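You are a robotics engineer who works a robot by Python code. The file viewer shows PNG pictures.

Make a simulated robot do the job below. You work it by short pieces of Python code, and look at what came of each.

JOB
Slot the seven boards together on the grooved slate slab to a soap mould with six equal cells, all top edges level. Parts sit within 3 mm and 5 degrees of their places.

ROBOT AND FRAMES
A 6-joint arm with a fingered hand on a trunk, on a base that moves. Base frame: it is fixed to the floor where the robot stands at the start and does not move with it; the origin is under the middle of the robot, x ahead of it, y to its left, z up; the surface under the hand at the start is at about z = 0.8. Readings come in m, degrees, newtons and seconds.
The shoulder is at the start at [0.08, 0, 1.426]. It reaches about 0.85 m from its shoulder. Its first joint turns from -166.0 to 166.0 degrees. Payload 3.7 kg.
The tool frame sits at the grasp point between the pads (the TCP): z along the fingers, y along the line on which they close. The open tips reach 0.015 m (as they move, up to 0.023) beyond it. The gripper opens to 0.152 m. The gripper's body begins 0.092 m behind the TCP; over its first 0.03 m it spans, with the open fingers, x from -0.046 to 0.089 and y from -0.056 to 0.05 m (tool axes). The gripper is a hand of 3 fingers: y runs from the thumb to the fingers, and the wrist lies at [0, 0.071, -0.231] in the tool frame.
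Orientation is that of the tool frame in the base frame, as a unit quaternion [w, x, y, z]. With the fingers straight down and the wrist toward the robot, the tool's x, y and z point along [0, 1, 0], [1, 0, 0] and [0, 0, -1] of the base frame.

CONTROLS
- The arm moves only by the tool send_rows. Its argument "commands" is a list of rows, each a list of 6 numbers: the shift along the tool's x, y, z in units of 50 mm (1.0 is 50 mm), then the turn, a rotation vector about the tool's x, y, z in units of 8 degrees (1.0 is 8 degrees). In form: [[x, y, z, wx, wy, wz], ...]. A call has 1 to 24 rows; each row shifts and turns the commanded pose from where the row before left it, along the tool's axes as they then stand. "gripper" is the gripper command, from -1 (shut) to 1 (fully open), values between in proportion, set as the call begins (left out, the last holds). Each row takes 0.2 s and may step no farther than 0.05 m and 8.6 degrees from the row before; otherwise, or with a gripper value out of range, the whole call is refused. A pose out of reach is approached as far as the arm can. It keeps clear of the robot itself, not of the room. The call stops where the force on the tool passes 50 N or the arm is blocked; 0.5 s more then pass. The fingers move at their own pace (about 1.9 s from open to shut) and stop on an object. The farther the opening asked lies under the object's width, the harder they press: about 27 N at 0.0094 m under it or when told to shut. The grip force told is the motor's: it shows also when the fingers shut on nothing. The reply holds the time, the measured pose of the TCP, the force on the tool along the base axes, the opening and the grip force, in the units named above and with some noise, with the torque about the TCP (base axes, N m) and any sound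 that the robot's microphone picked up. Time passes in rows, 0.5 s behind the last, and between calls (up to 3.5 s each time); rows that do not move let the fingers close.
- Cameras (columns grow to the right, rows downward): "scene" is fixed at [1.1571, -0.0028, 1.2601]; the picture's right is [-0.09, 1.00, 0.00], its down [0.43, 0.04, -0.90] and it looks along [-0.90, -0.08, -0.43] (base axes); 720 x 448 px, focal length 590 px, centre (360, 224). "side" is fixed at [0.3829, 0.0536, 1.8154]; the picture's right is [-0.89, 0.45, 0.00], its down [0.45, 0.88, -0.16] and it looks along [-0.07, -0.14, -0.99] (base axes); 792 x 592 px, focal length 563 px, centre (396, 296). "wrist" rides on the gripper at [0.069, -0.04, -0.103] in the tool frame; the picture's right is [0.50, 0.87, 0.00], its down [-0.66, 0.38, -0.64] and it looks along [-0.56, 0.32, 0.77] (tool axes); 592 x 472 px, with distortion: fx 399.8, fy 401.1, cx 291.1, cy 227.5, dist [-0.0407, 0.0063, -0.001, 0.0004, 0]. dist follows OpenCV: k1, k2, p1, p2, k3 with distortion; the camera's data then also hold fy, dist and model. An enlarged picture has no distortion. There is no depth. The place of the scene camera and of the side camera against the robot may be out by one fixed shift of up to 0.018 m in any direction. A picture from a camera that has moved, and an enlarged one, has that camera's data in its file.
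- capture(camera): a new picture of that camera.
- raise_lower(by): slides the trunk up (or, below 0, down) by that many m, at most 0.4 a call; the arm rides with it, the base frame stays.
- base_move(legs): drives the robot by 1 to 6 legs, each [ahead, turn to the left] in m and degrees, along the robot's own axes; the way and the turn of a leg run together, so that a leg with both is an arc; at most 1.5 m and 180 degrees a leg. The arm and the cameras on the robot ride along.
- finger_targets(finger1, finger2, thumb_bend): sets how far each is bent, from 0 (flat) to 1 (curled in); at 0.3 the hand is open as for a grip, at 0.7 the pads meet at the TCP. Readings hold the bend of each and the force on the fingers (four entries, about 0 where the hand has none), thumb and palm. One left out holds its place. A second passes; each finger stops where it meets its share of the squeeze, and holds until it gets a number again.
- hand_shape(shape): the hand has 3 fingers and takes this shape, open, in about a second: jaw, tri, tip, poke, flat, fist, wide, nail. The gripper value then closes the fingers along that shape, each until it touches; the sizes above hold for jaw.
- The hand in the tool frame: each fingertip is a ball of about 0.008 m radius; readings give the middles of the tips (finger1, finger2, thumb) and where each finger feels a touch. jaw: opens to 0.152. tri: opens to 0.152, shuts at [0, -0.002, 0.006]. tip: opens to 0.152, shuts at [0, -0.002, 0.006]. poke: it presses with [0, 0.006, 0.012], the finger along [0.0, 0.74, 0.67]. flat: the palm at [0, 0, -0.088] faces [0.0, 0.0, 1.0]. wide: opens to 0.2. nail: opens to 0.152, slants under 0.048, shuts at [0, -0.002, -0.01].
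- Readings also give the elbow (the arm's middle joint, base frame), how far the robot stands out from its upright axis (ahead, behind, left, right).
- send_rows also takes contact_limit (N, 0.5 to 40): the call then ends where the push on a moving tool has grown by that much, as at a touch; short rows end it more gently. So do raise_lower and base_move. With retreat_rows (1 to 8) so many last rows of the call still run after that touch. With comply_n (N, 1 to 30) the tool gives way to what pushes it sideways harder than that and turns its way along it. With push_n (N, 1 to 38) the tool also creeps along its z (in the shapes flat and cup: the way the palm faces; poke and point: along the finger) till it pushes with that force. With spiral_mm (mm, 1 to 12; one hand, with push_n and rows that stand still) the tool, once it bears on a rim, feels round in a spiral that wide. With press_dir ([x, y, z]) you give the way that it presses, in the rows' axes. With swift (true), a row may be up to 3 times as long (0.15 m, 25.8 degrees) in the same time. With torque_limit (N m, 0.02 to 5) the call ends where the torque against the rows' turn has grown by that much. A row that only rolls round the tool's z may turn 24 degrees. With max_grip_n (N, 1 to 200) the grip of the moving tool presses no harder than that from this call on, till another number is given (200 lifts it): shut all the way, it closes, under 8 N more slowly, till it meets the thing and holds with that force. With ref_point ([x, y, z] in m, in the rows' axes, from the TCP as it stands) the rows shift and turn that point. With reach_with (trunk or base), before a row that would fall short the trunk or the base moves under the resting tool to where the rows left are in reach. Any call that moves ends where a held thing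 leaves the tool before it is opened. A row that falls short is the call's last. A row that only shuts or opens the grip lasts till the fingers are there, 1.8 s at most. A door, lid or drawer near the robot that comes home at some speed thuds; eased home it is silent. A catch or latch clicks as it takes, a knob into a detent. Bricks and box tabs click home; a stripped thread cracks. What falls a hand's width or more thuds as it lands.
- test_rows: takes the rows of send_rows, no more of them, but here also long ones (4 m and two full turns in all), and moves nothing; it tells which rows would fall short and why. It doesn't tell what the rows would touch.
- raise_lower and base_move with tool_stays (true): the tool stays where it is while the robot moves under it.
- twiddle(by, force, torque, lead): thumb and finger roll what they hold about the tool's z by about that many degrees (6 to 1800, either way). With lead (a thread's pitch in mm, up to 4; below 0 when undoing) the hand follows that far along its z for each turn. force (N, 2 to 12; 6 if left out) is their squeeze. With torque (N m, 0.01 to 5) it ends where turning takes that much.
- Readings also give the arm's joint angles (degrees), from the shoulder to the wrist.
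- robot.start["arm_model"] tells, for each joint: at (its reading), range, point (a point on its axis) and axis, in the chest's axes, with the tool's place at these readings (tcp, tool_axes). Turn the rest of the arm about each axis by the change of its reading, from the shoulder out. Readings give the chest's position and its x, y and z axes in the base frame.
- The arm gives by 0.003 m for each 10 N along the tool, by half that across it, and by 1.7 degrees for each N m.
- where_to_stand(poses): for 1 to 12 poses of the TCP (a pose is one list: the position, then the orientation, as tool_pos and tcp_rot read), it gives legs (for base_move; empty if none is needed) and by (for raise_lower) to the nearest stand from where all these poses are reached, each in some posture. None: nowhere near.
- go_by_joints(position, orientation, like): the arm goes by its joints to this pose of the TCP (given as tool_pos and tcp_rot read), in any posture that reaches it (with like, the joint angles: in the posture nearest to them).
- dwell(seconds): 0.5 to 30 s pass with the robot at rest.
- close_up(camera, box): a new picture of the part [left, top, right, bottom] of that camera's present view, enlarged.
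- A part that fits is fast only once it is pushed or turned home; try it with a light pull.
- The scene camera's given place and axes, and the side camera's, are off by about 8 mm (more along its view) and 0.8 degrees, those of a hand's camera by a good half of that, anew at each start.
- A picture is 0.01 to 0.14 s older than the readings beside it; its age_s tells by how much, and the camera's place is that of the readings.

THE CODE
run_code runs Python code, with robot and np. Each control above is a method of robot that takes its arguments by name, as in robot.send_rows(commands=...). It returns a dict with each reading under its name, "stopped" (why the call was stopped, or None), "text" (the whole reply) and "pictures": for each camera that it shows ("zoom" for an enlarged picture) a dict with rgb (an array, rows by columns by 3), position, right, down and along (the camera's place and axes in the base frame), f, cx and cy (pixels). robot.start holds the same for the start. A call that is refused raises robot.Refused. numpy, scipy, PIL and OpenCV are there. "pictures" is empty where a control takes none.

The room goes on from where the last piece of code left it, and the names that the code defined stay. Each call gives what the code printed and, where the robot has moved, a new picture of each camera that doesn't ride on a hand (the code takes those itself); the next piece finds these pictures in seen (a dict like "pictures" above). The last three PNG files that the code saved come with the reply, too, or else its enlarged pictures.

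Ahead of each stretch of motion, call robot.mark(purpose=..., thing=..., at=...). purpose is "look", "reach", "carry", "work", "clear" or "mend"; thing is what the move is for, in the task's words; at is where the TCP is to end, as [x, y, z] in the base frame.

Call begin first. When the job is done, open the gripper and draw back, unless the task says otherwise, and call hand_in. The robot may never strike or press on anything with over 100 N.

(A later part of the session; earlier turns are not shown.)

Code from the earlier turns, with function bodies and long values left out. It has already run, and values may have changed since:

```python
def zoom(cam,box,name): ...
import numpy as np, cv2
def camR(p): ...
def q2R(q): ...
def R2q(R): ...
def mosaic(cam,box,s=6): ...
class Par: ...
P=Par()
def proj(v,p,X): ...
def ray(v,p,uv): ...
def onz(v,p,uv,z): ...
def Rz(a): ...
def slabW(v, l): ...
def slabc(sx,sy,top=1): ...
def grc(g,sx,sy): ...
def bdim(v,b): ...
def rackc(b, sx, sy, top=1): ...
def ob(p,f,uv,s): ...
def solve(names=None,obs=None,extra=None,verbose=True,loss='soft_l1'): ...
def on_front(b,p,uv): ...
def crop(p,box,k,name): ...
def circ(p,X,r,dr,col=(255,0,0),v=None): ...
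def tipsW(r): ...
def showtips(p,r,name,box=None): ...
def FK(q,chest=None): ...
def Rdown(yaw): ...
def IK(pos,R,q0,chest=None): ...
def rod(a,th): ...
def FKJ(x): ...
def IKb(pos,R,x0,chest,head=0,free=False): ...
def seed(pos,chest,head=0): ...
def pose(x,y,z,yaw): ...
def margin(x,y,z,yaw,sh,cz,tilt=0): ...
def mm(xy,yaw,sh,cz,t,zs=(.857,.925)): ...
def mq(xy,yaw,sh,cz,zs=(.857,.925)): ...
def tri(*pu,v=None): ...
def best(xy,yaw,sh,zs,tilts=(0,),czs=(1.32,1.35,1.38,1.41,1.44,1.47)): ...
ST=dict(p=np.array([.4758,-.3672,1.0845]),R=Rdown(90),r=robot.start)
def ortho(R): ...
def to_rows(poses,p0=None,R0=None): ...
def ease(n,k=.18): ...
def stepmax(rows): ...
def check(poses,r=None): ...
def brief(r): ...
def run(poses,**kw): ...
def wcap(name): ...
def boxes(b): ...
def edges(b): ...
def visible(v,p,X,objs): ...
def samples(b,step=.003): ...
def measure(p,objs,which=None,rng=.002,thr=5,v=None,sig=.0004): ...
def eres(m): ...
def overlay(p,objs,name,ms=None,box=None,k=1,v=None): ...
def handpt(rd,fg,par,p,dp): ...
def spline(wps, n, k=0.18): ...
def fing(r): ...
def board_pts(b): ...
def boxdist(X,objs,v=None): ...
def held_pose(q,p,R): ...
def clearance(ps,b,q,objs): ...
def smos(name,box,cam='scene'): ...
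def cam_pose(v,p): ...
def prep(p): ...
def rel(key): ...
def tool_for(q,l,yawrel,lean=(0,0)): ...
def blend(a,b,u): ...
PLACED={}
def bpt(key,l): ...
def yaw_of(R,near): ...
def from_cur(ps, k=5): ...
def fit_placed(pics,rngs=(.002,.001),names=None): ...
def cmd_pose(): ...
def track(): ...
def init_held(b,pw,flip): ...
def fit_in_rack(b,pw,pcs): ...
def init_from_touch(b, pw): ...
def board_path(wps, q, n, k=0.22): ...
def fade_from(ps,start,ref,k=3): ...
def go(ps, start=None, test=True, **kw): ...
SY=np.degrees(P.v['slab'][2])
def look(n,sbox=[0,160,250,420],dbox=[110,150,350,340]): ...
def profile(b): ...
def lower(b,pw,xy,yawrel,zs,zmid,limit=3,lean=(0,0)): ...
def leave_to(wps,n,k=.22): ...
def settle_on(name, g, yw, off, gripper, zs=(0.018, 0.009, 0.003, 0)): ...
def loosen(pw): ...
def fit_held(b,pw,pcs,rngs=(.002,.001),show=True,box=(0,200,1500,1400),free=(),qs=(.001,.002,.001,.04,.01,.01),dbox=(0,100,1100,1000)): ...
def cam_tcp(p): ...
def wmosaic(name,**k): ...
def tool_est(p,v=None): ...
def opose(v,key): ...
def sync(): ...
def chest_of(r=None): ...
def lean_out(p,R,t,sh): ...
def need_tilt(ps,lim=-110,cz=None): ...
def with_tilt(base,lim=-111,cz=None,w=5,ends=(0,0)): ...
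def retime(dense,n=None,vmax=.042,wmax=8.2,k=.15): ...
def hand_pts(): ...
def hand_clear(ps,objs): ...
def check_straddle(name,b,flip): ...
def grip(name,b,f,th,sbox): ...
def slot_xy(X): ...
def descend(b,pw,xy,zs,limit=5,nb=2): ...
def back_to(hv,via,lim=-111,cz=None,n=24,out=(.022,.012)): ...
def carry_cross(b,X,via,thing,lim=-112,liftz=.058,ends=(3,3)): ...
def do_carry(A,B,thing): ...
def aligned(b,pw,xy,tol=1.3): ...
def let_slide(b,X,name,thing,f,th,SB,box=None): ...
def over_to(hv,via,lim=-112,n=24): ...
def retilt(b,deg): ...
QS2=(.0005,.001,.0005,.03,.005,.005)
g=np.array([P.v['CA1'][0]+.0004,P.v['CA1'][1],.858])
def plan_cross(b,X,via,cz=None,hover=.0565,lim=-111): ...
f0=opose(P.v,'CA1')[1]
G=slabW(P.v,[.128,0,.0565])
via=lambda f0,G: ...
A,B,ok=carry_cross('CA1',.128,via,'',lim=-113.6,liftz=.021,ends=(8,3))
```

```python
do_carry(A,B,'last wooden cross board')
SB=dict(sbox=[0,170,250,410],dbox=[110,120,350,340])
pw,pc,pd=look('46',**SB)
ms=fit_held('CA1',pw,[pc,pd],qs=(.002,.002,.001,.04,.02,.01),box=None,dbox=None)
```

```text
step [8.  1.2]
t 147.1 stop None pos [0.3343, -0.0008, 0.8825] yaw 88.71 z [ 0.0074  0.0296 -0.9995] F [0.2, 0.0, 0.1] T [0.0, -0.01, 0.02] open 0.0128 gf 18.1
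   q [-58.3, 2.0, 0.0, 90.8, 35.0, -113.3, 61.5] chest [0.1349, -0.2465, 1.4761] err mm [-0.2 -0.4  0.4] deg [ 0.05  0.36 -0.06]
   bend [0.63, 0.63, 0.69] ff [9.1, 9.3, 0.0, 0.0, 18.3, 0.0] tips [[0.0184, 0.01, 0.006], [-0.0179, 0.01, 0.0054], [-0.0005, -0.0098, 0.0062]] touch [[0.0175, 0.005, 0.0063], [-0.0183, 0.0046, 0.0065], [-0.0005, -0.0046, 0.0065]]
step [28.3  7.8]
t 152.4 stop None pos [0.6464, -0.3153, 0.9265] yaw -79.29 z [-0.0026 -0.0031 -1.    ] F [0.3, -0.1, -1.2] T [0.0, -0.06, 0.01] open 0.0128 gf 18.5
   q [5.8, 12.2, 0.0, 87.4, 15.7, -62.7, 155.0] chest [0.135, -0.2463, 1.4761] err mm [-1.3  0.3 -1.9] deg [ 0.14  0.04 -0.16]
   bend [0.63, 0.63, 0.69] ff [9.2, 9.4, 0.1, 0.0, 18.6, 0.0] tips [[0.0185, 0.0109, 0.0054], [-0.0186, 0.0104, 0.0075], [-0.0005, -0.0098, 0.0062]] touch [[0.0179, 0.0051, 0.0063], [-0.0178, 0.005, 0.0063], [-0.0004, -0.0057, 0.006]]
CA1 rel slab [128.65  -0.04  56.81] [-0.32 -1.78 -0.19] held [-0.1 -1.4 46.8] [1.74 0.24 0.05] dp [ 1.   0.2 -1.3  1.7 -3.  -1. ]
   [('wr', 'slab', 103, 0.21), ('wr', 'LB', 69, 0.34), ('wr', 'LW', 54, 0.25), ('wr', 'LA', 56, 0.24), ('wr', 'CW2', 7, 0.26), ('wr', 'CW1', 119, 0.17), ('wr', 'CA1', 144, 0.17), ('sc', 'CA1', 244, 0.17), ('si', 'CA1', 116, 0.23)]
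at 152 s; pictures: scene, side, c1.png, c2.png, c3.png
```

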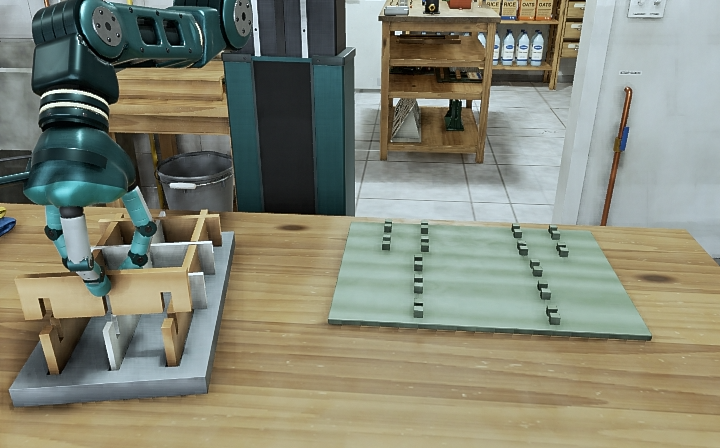

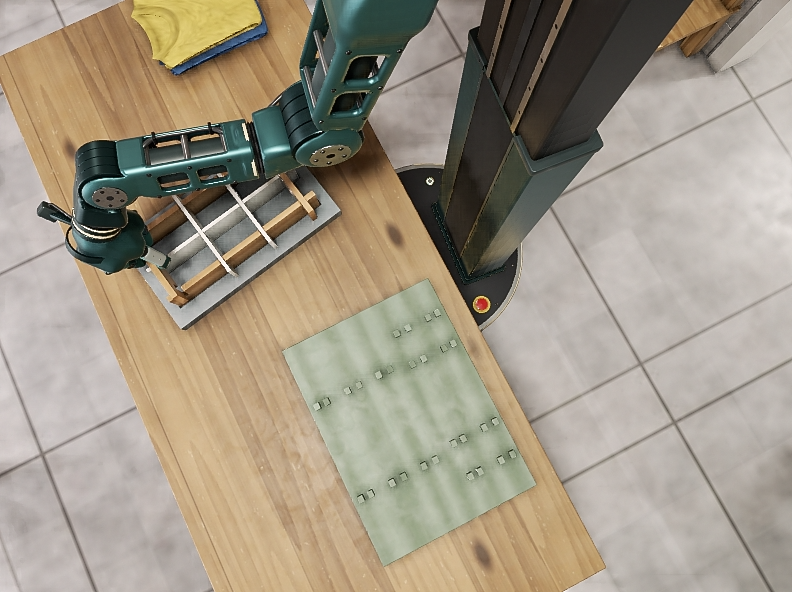

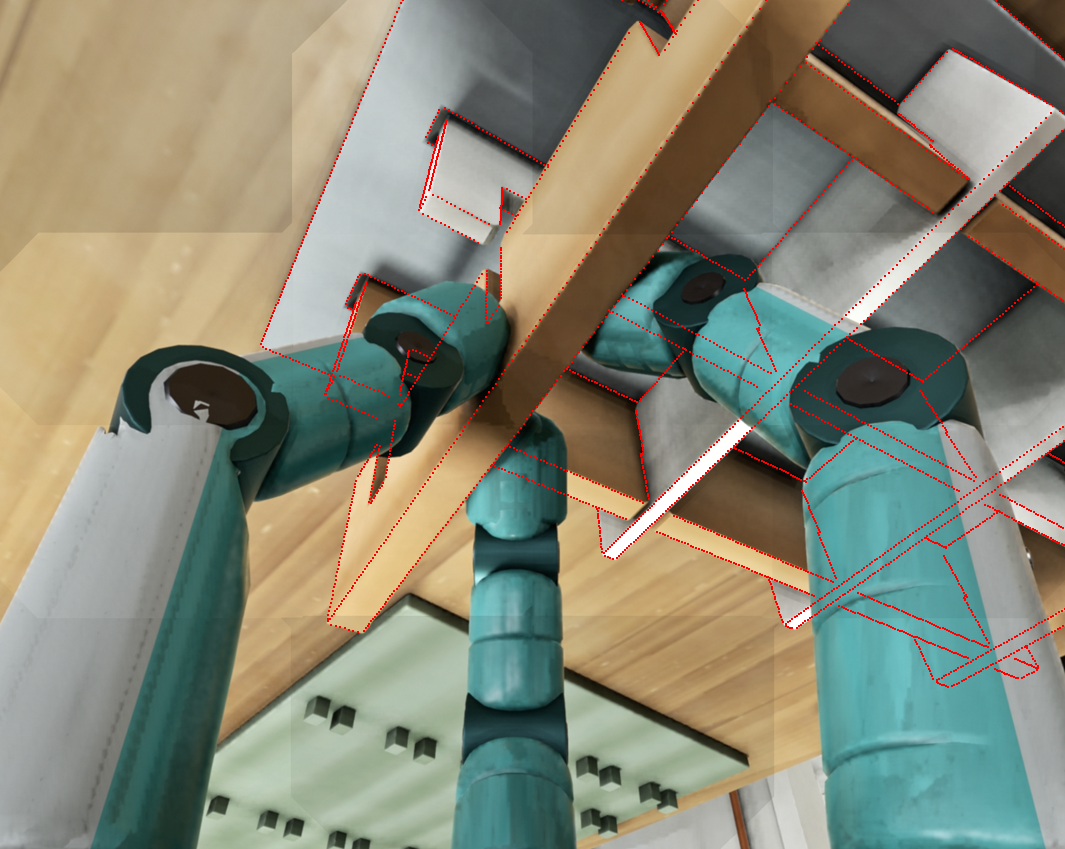

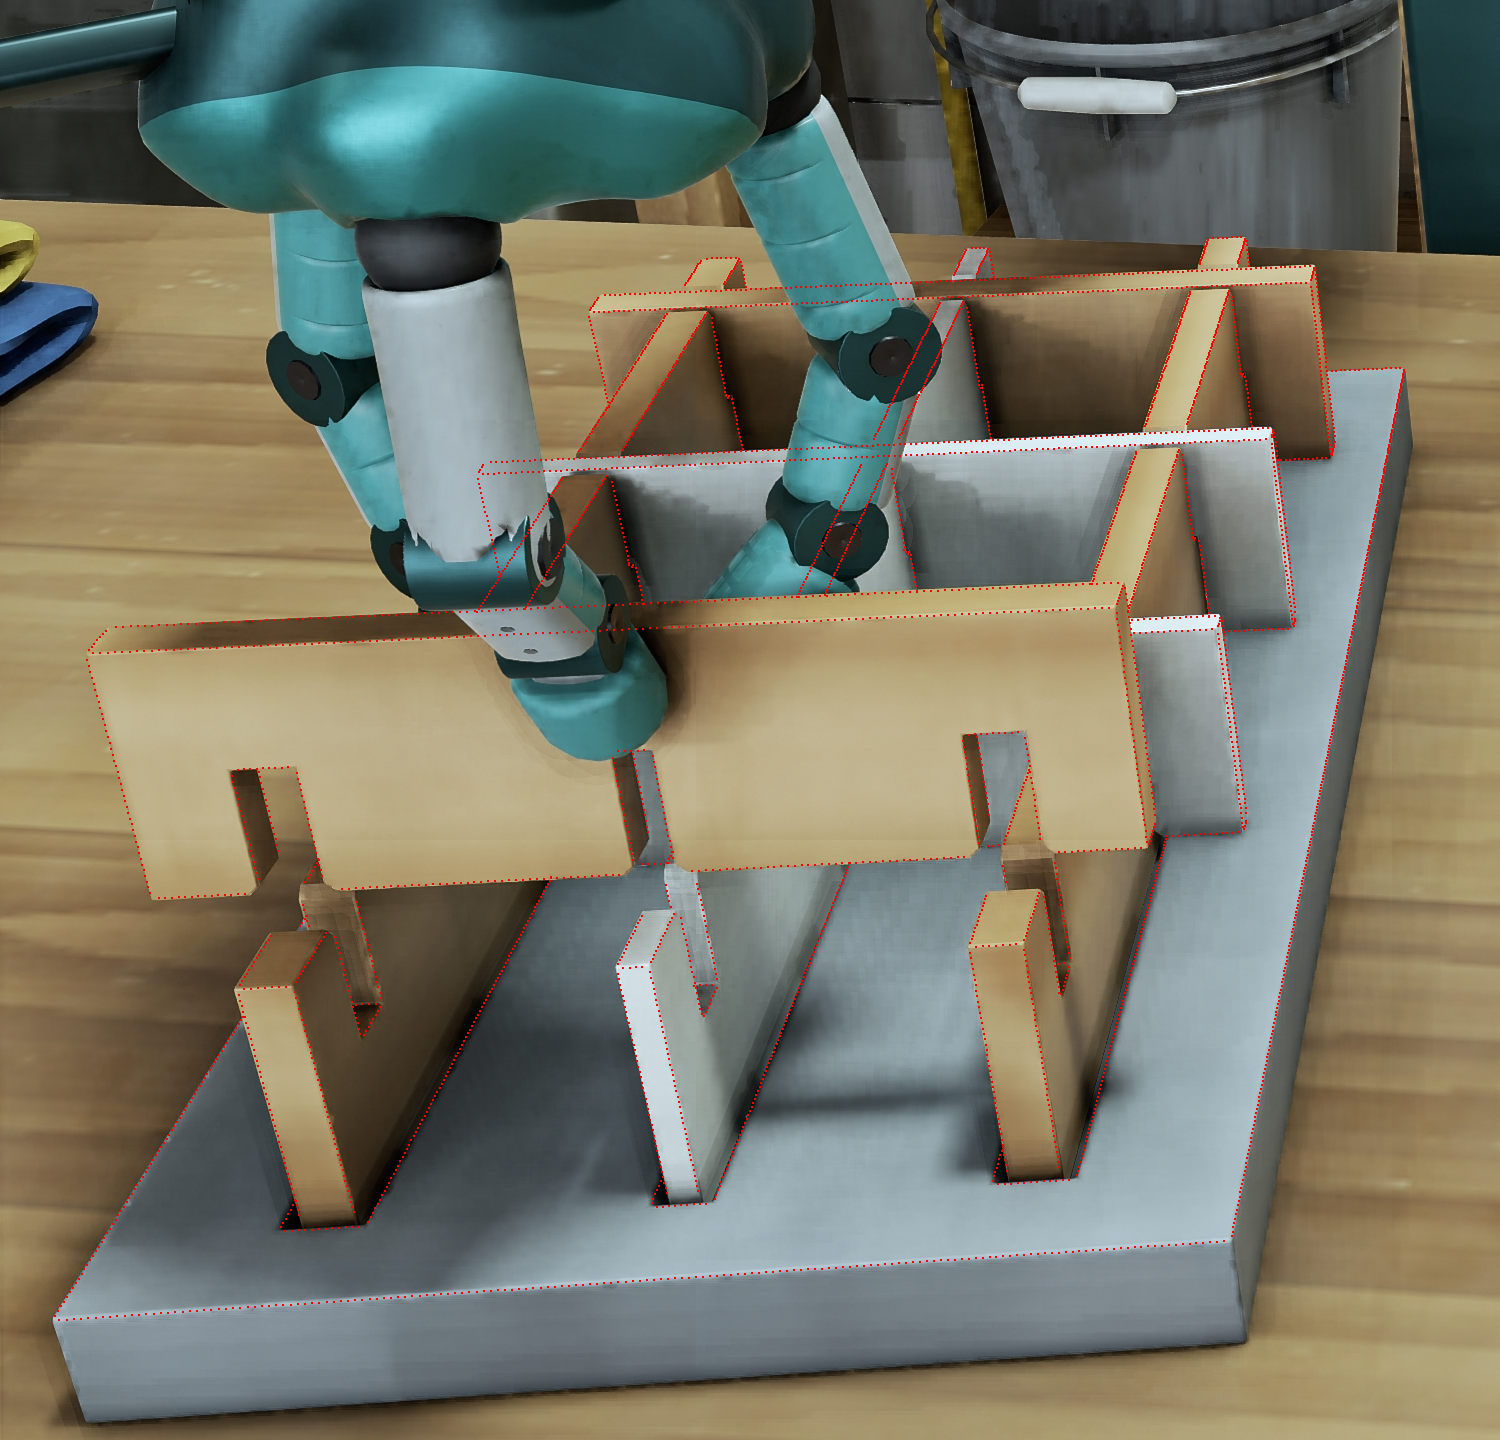

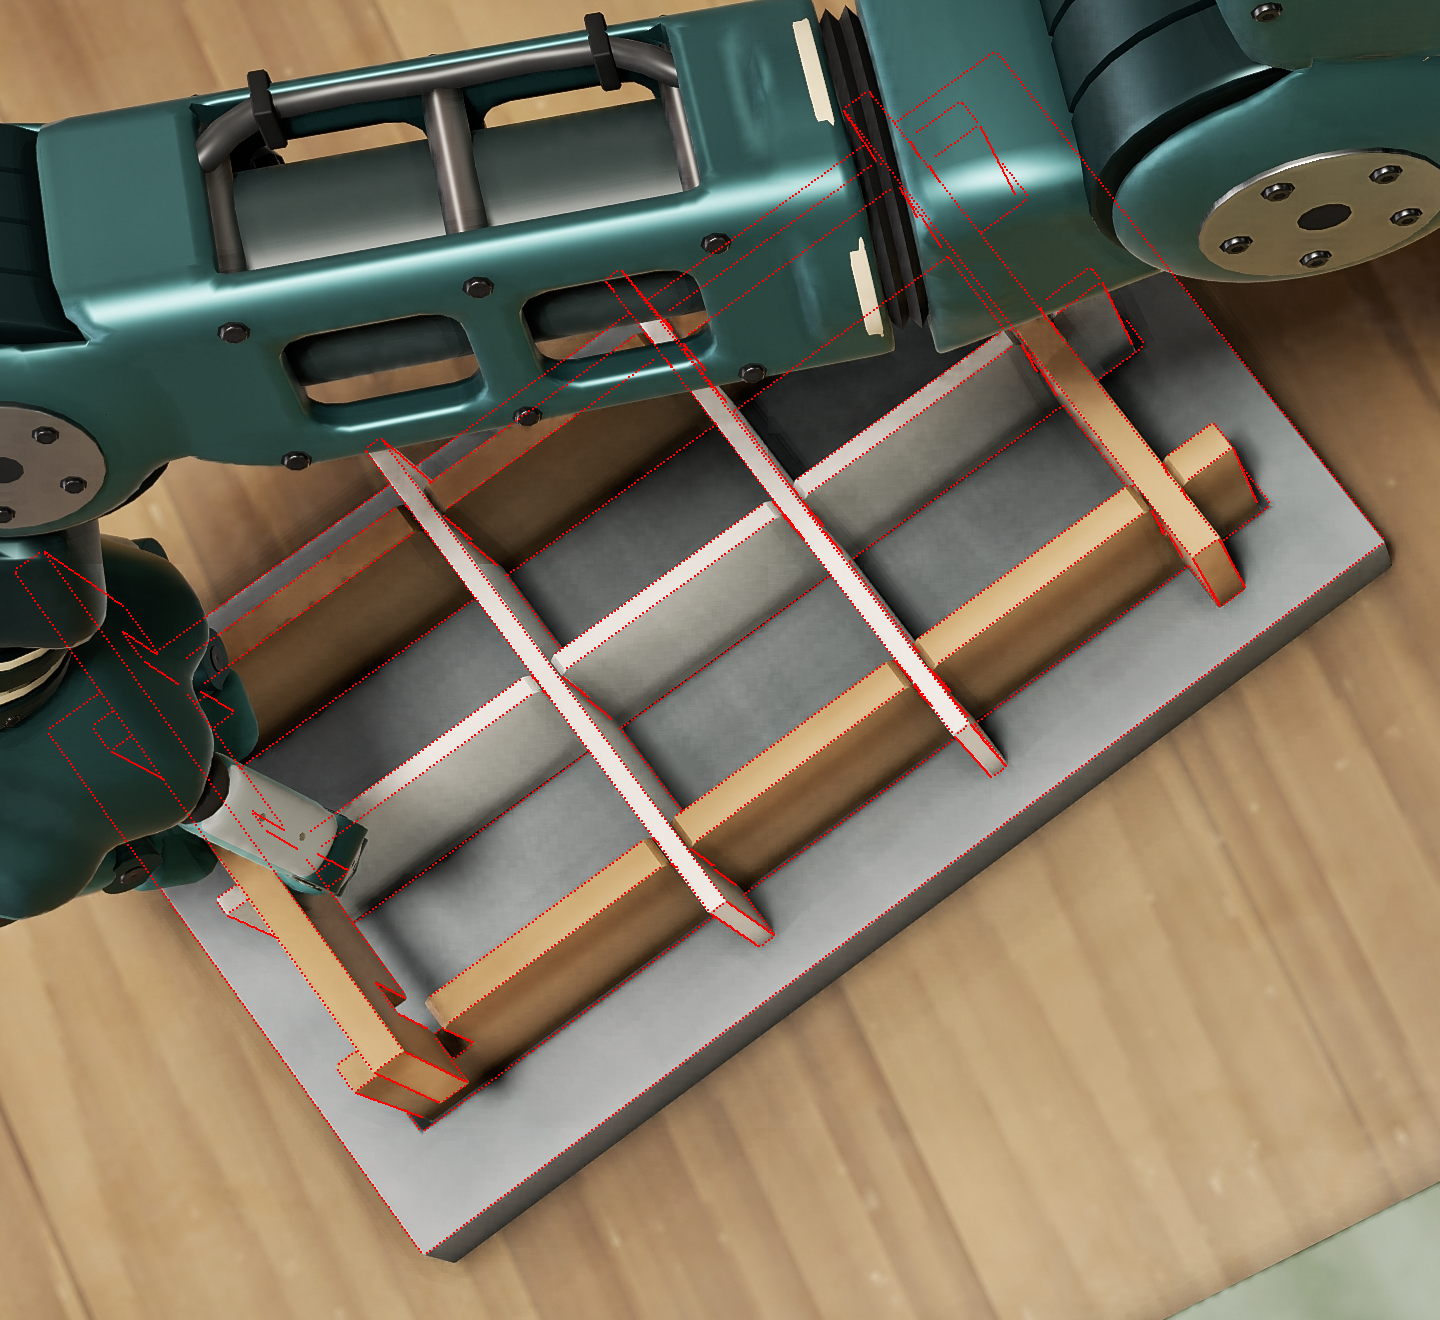

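```python
xy=slot_xy(.128); print(xy)
r=descend('CA1',pw,xy,(.055,.052,.047,.042,.037,.032,.0285))
pw,pc,pd=look('47',**SB)
ms=fit_held('CA1',pw,[pc,pd],qs=QS2,box=None,dbox=None); print(aligned('CA1',pw,xy))
```

```text
slots [[127.83, 0.13], [128.12, -0.19], [128.11, -0.32]]
[ 0.128  -0.0001]
t 154.1 stop None pos [0.6483, -0.316, 0.8994] yaw -79.04 z [-0.0361 -0.0091 -0.9993] F [0.0, 0.3, 0.0] T [-0.01, 0.01, 0.0] open 0.0128 gf 18.8
   q [5.4, 13.9, 0.0, 79.4, 15.7, -58.3, 153.9] chest [0.1351, -0.2464, 1.4761] err mm [ 0.5 -0.8 -0. ] deg [-0.43  0.31 -0.04]
   bend [0.63, 0.63, 0.69] ff [9.2, 9.3, 0.0, 0.0, 18.7, 0.0] tips [[0.0185, 0.0109, 0.0054], [-0.0186, 0.0104, 0.0075], [-0.0005, -0.0098, 0.0062]] touch [[0.0177, 0.0054, 0.006], [-0.0169, 0.0051, 0.0056], [0.0002, -0.0049, 0.0063]]
CA1 rel slab [128.59  -0.4   28.56] [-0.13 -0.22 -0.18] held [ 0.3 -1.7 46.8] [2.12 0.2  0.11] dp [ 1.3  0.5 -0.9 -0.5 -0.5 -1.4]
   [('wr', 'slab', 44, 0.32), ('wr', 'LB', 57, 0.36), ('wr', 'LW', 31, 0.43), ('wr', 'LA', 58, 0.27), ('wr', 'CW1', 85, 0.22), ('wr', 'CA1', 137, 0.13), ('sc', 'CA1', 206, 0.16), ('si', 'CA1', 74, 0.15)]
True
at 154 s; pictures: scene, side, c1.png, c2.png, c3.png
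```

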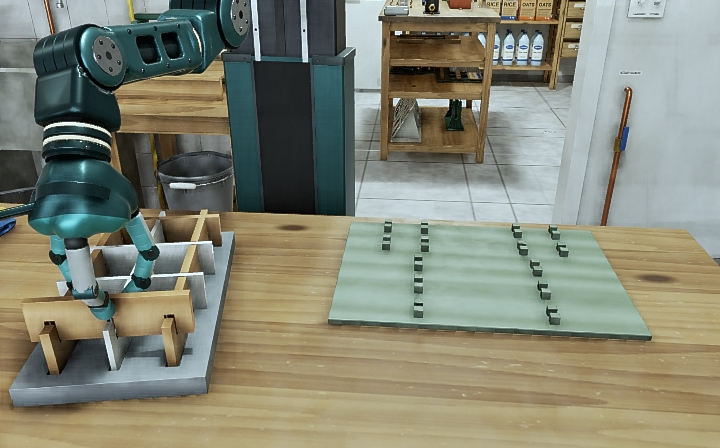

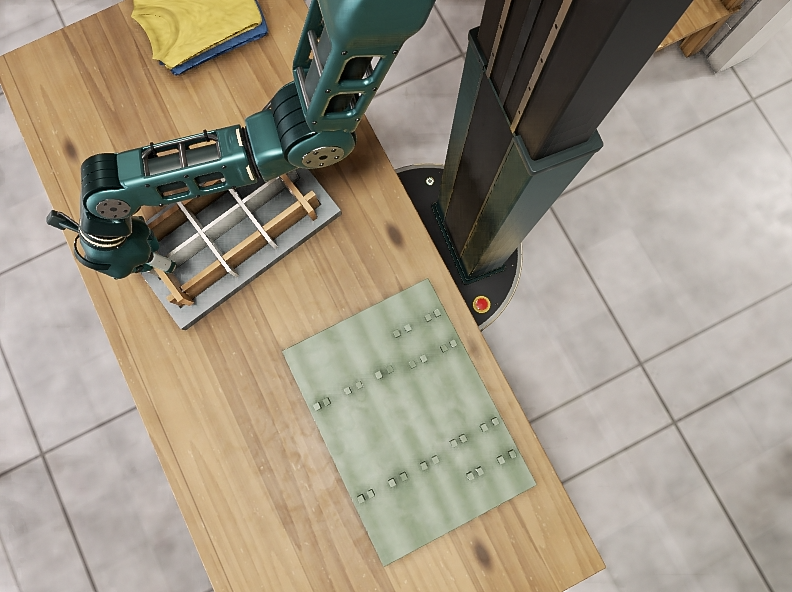

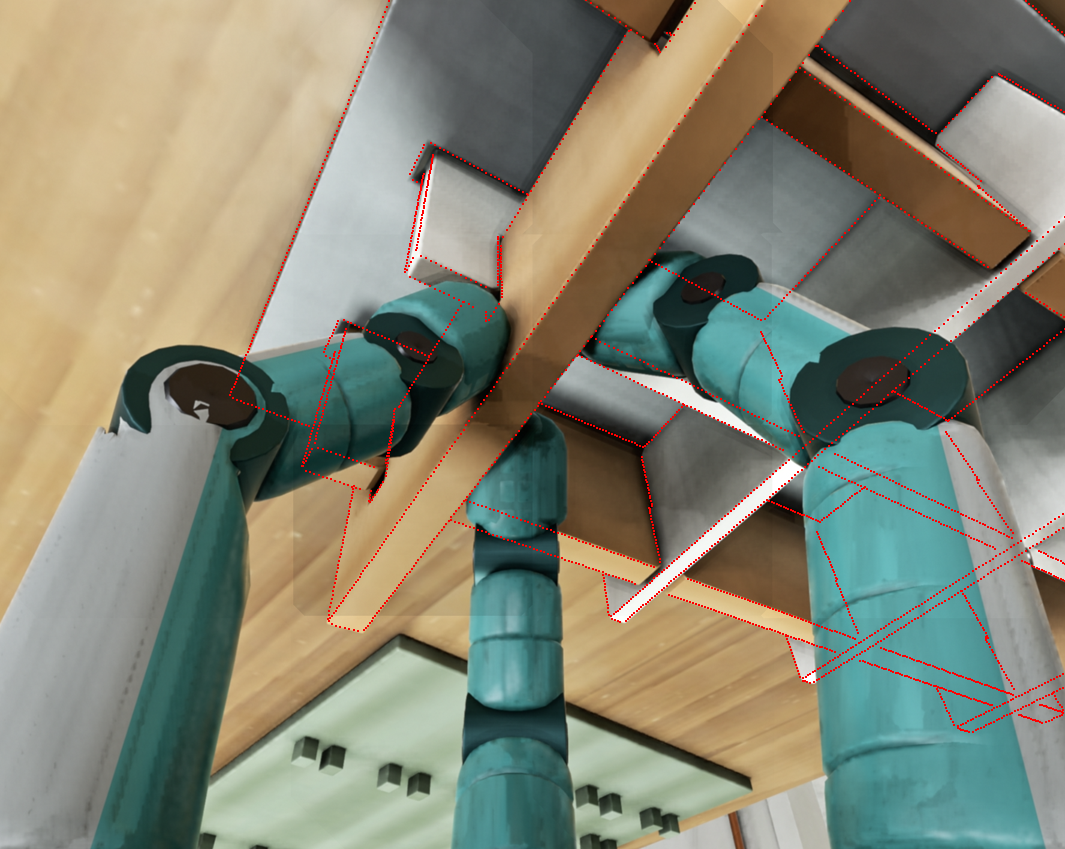

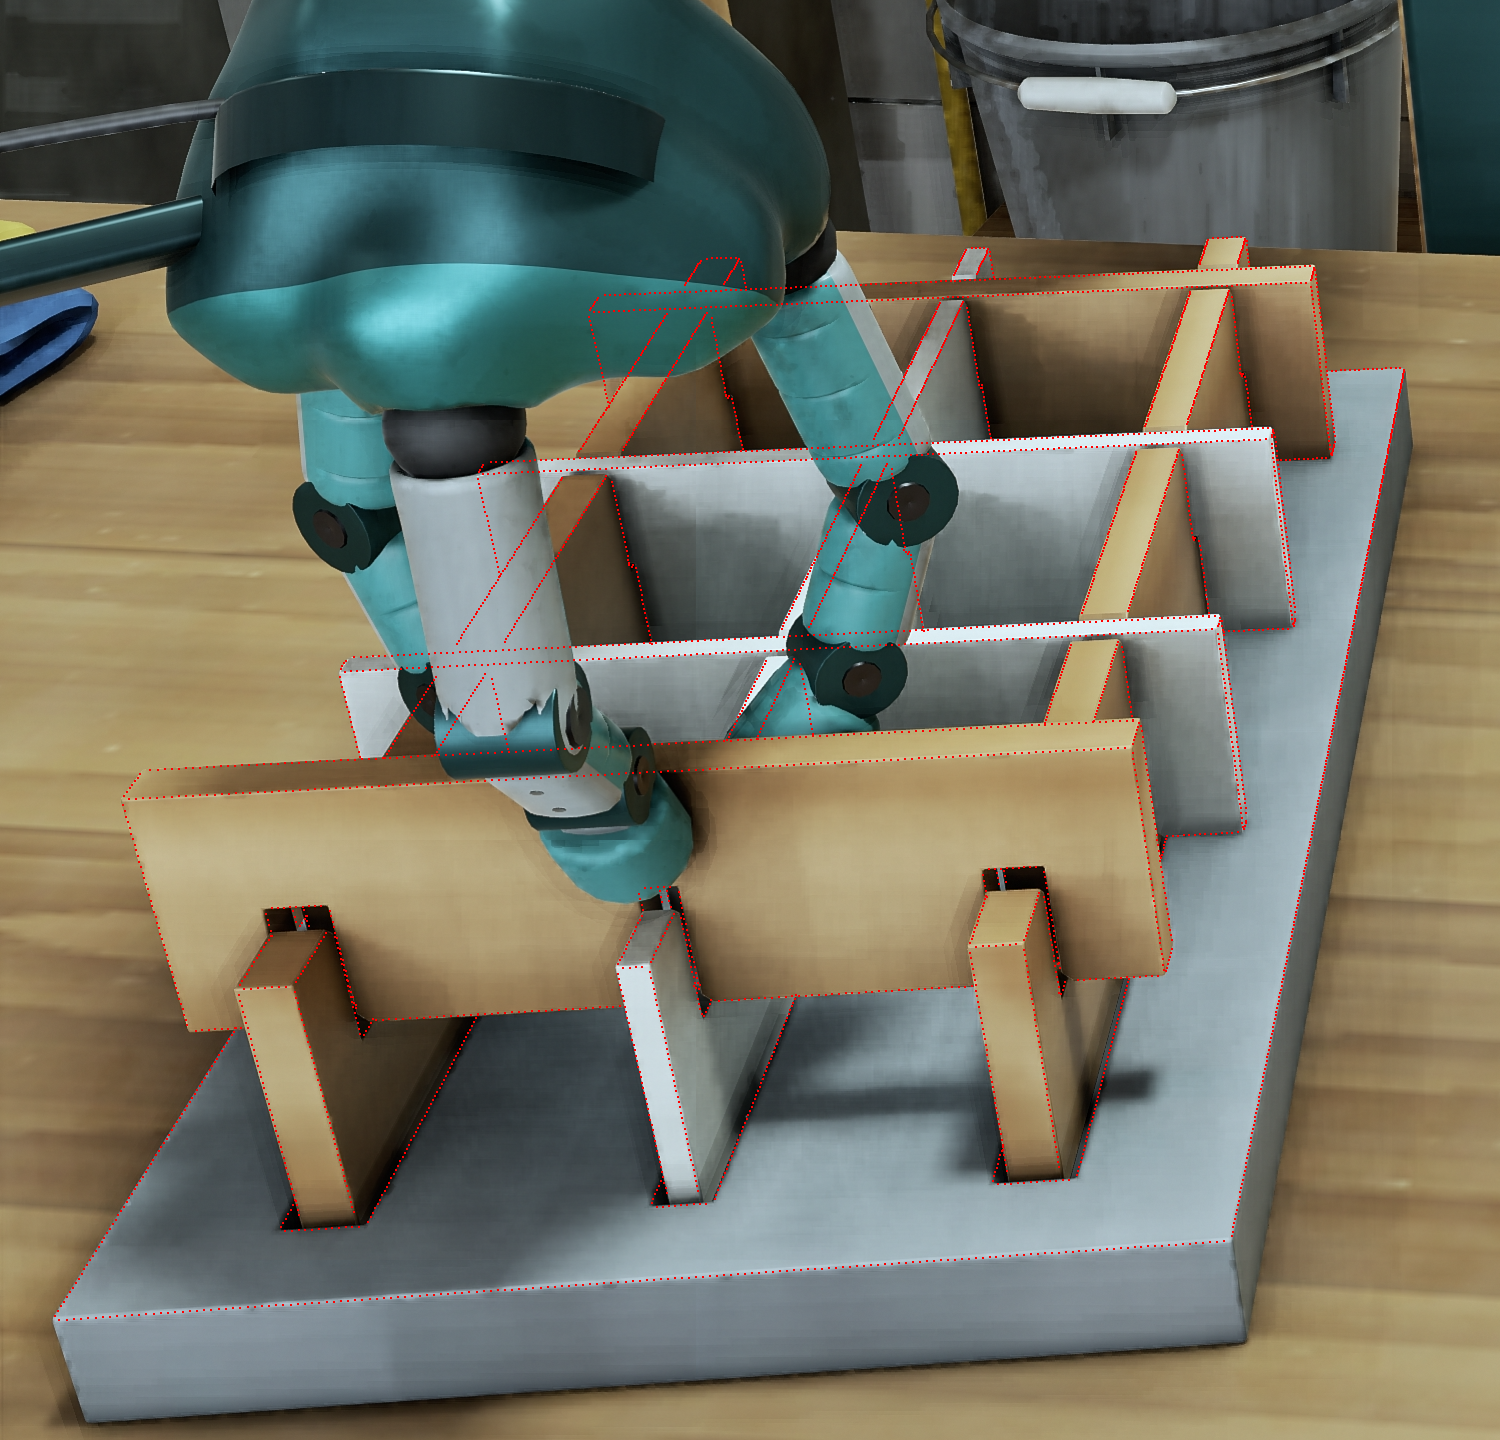

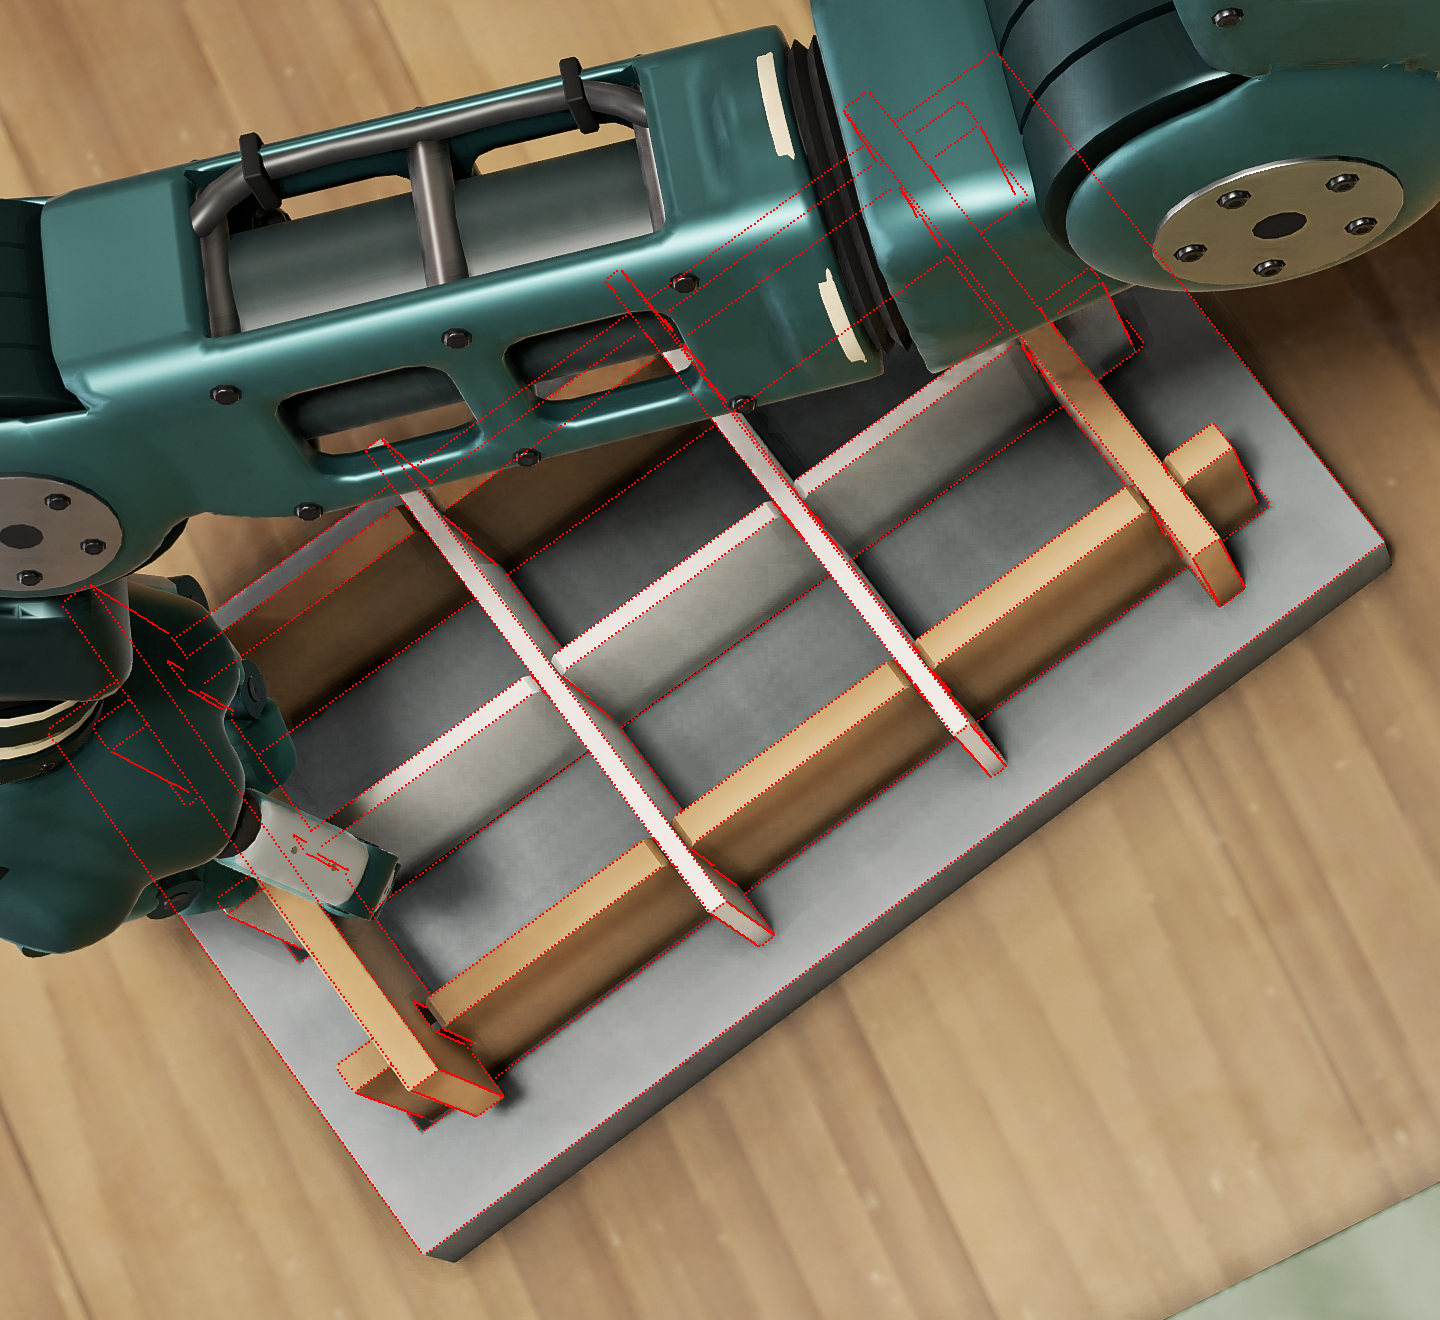

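```python
r=descend('CA1',pw,xy,(.0275,.0255,.023,.021,.0197,.0192),limit=4)
pw,pc,pd=look('48',**SB)
ms=fit_held('CA1',pw,[pc,pd],qs=QS2,box=None,dbox=None,show=False); print(aligned('CA1',pw,xy))
overlay(pc,dict(slab='slab',**PLACED,CA1=('held','hCA1',pw)),'c2')
```

```text
t 155.6 stop None pos [0.6482, -0.3141, 0.8895] yaw -79.12 z [-0.0317 -0.0101 -0.9994] F [-0.8, 0.7, 0.0] T [0.02, -0.02, 0.02] open 0.0128 gf 18.7
   q [5.4, 14.0, 0.0, 77.3, 16.1, -56.3, 153.3] chest [0.135, -0.2464, 1.4761] err mm [ 0.5  0.7 -0.6] deg [-0.38 -0.3  -0.19]
   bend [0.63, 0.63, 0.69] ff [9.6, 9.4, 0.1, 0.0, 18.7, 0.1] tips [[0.0185, 0.0109, 0.0054], [-0.0186, 0.0107, 0.0069], [-0.0005, -0.0098, 0.0062]] touch [[0.0184, 0.0049, 0.006], [-0.0182, 0.0045, 0.0067], [-0.0001, -0.0044, 0.0062]]
CA1 rel slab [128.57  -0.58  19.88] [-0.3   0.07 -0.08] held [ 0.4 -1.4 46.7] [1.8  0.25 0.09] dp [-0.3  0.1 -1.  -1.9 -0.  -0.2]
   [('wr', 'slab', 69, 0.12), ('wr', 'LB', 57, 0.32), ('wr', 'LW', 53, 0.28), ('wr', 'LA', 59, 0.23), ('wr', 'CW1', 100, 0.25), ('wr', 'CA1', 123, 0.2), ('sc', 'CA1', 194, 0.19), ('si', 'CA1', 119, 0.25)]
True
at 156 s; pictures: scene, side, c2.png
```

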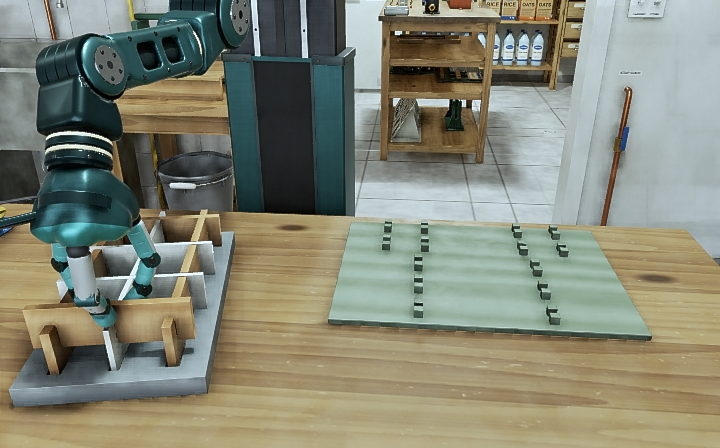

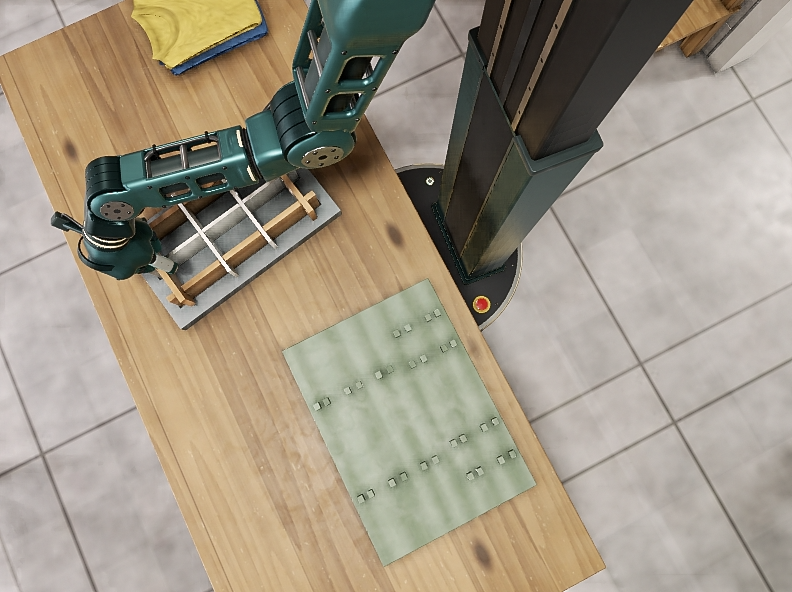

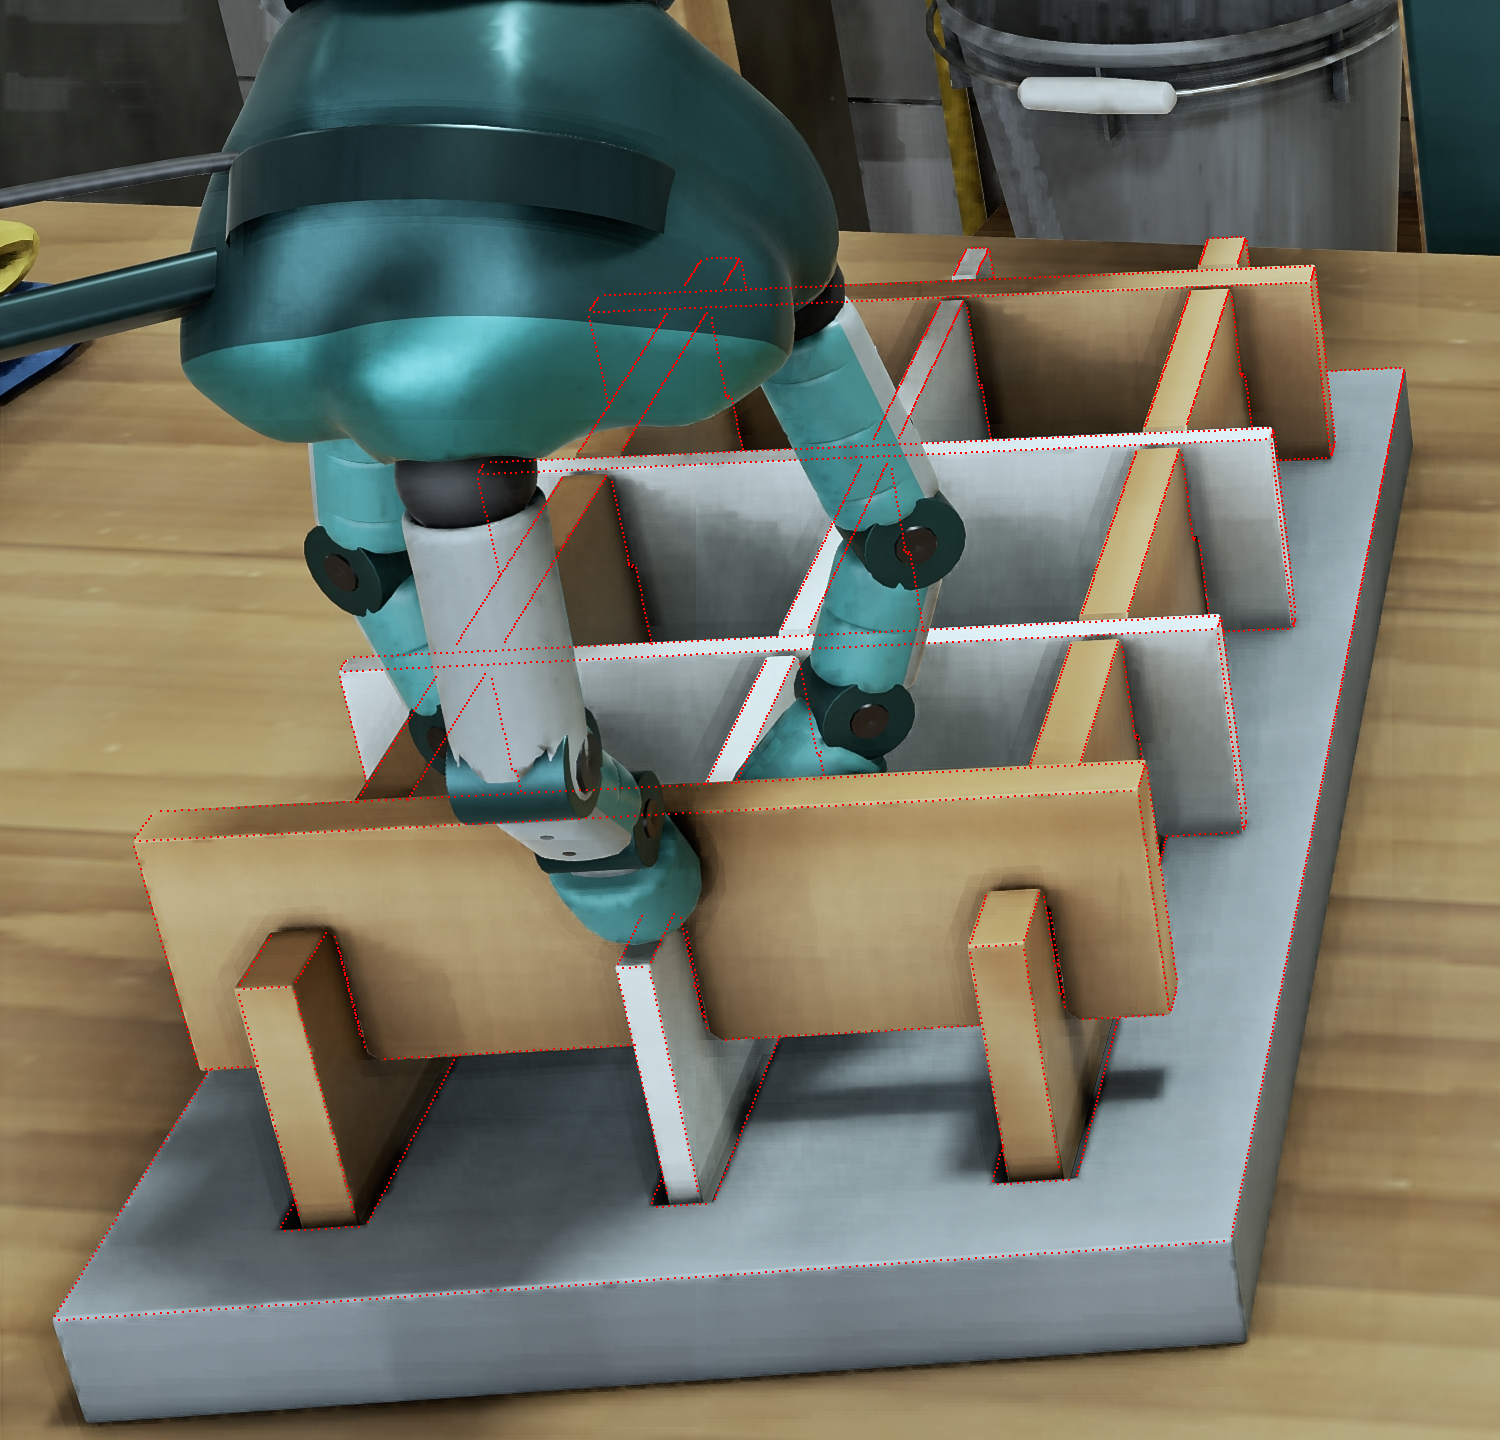

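```python
let_slide('CA1',.128,'49','last wooden cross board',.61,.665,SB)
```

```text
t 156.7 stop None pos [0.6483, -0.3142, 0.8895] yaw -79.12 z [-0.0317 -0.0101 -0.9994] F [-0.2, -1.1, 0.8] T [-0.01, 0.02, 0.04] open 0.0221 gf 0.0
   q [5.4, 13.9, 0.0, 77.4, 16.1, -56.3, 153.2] chest [0.135, -0.2464, 1.4761] err mm [ 0.6  0.6 -0.6] deg [-0.38 -0.3  -0.19]
   bend [0.61, 0.61, 0.66] ff [0.0, 0.1, 0.1, 0.1, 0.1, 0.0] tips [[0.0234, 0.0126, 0.0061], [-0.023, 0.0136, 0.0065], [-0.0002, -0.017, 0.0061]] touch None
   CA1 [126.92  -0.51   0.8 ] [-0.08  1.54 -0.18]
   [('sc', 'CA1', 205, 0.3), ('si', 'CA1', 108, 0.31)]
at 157 s; pictures: scene, side, c2.png, c1.png
```

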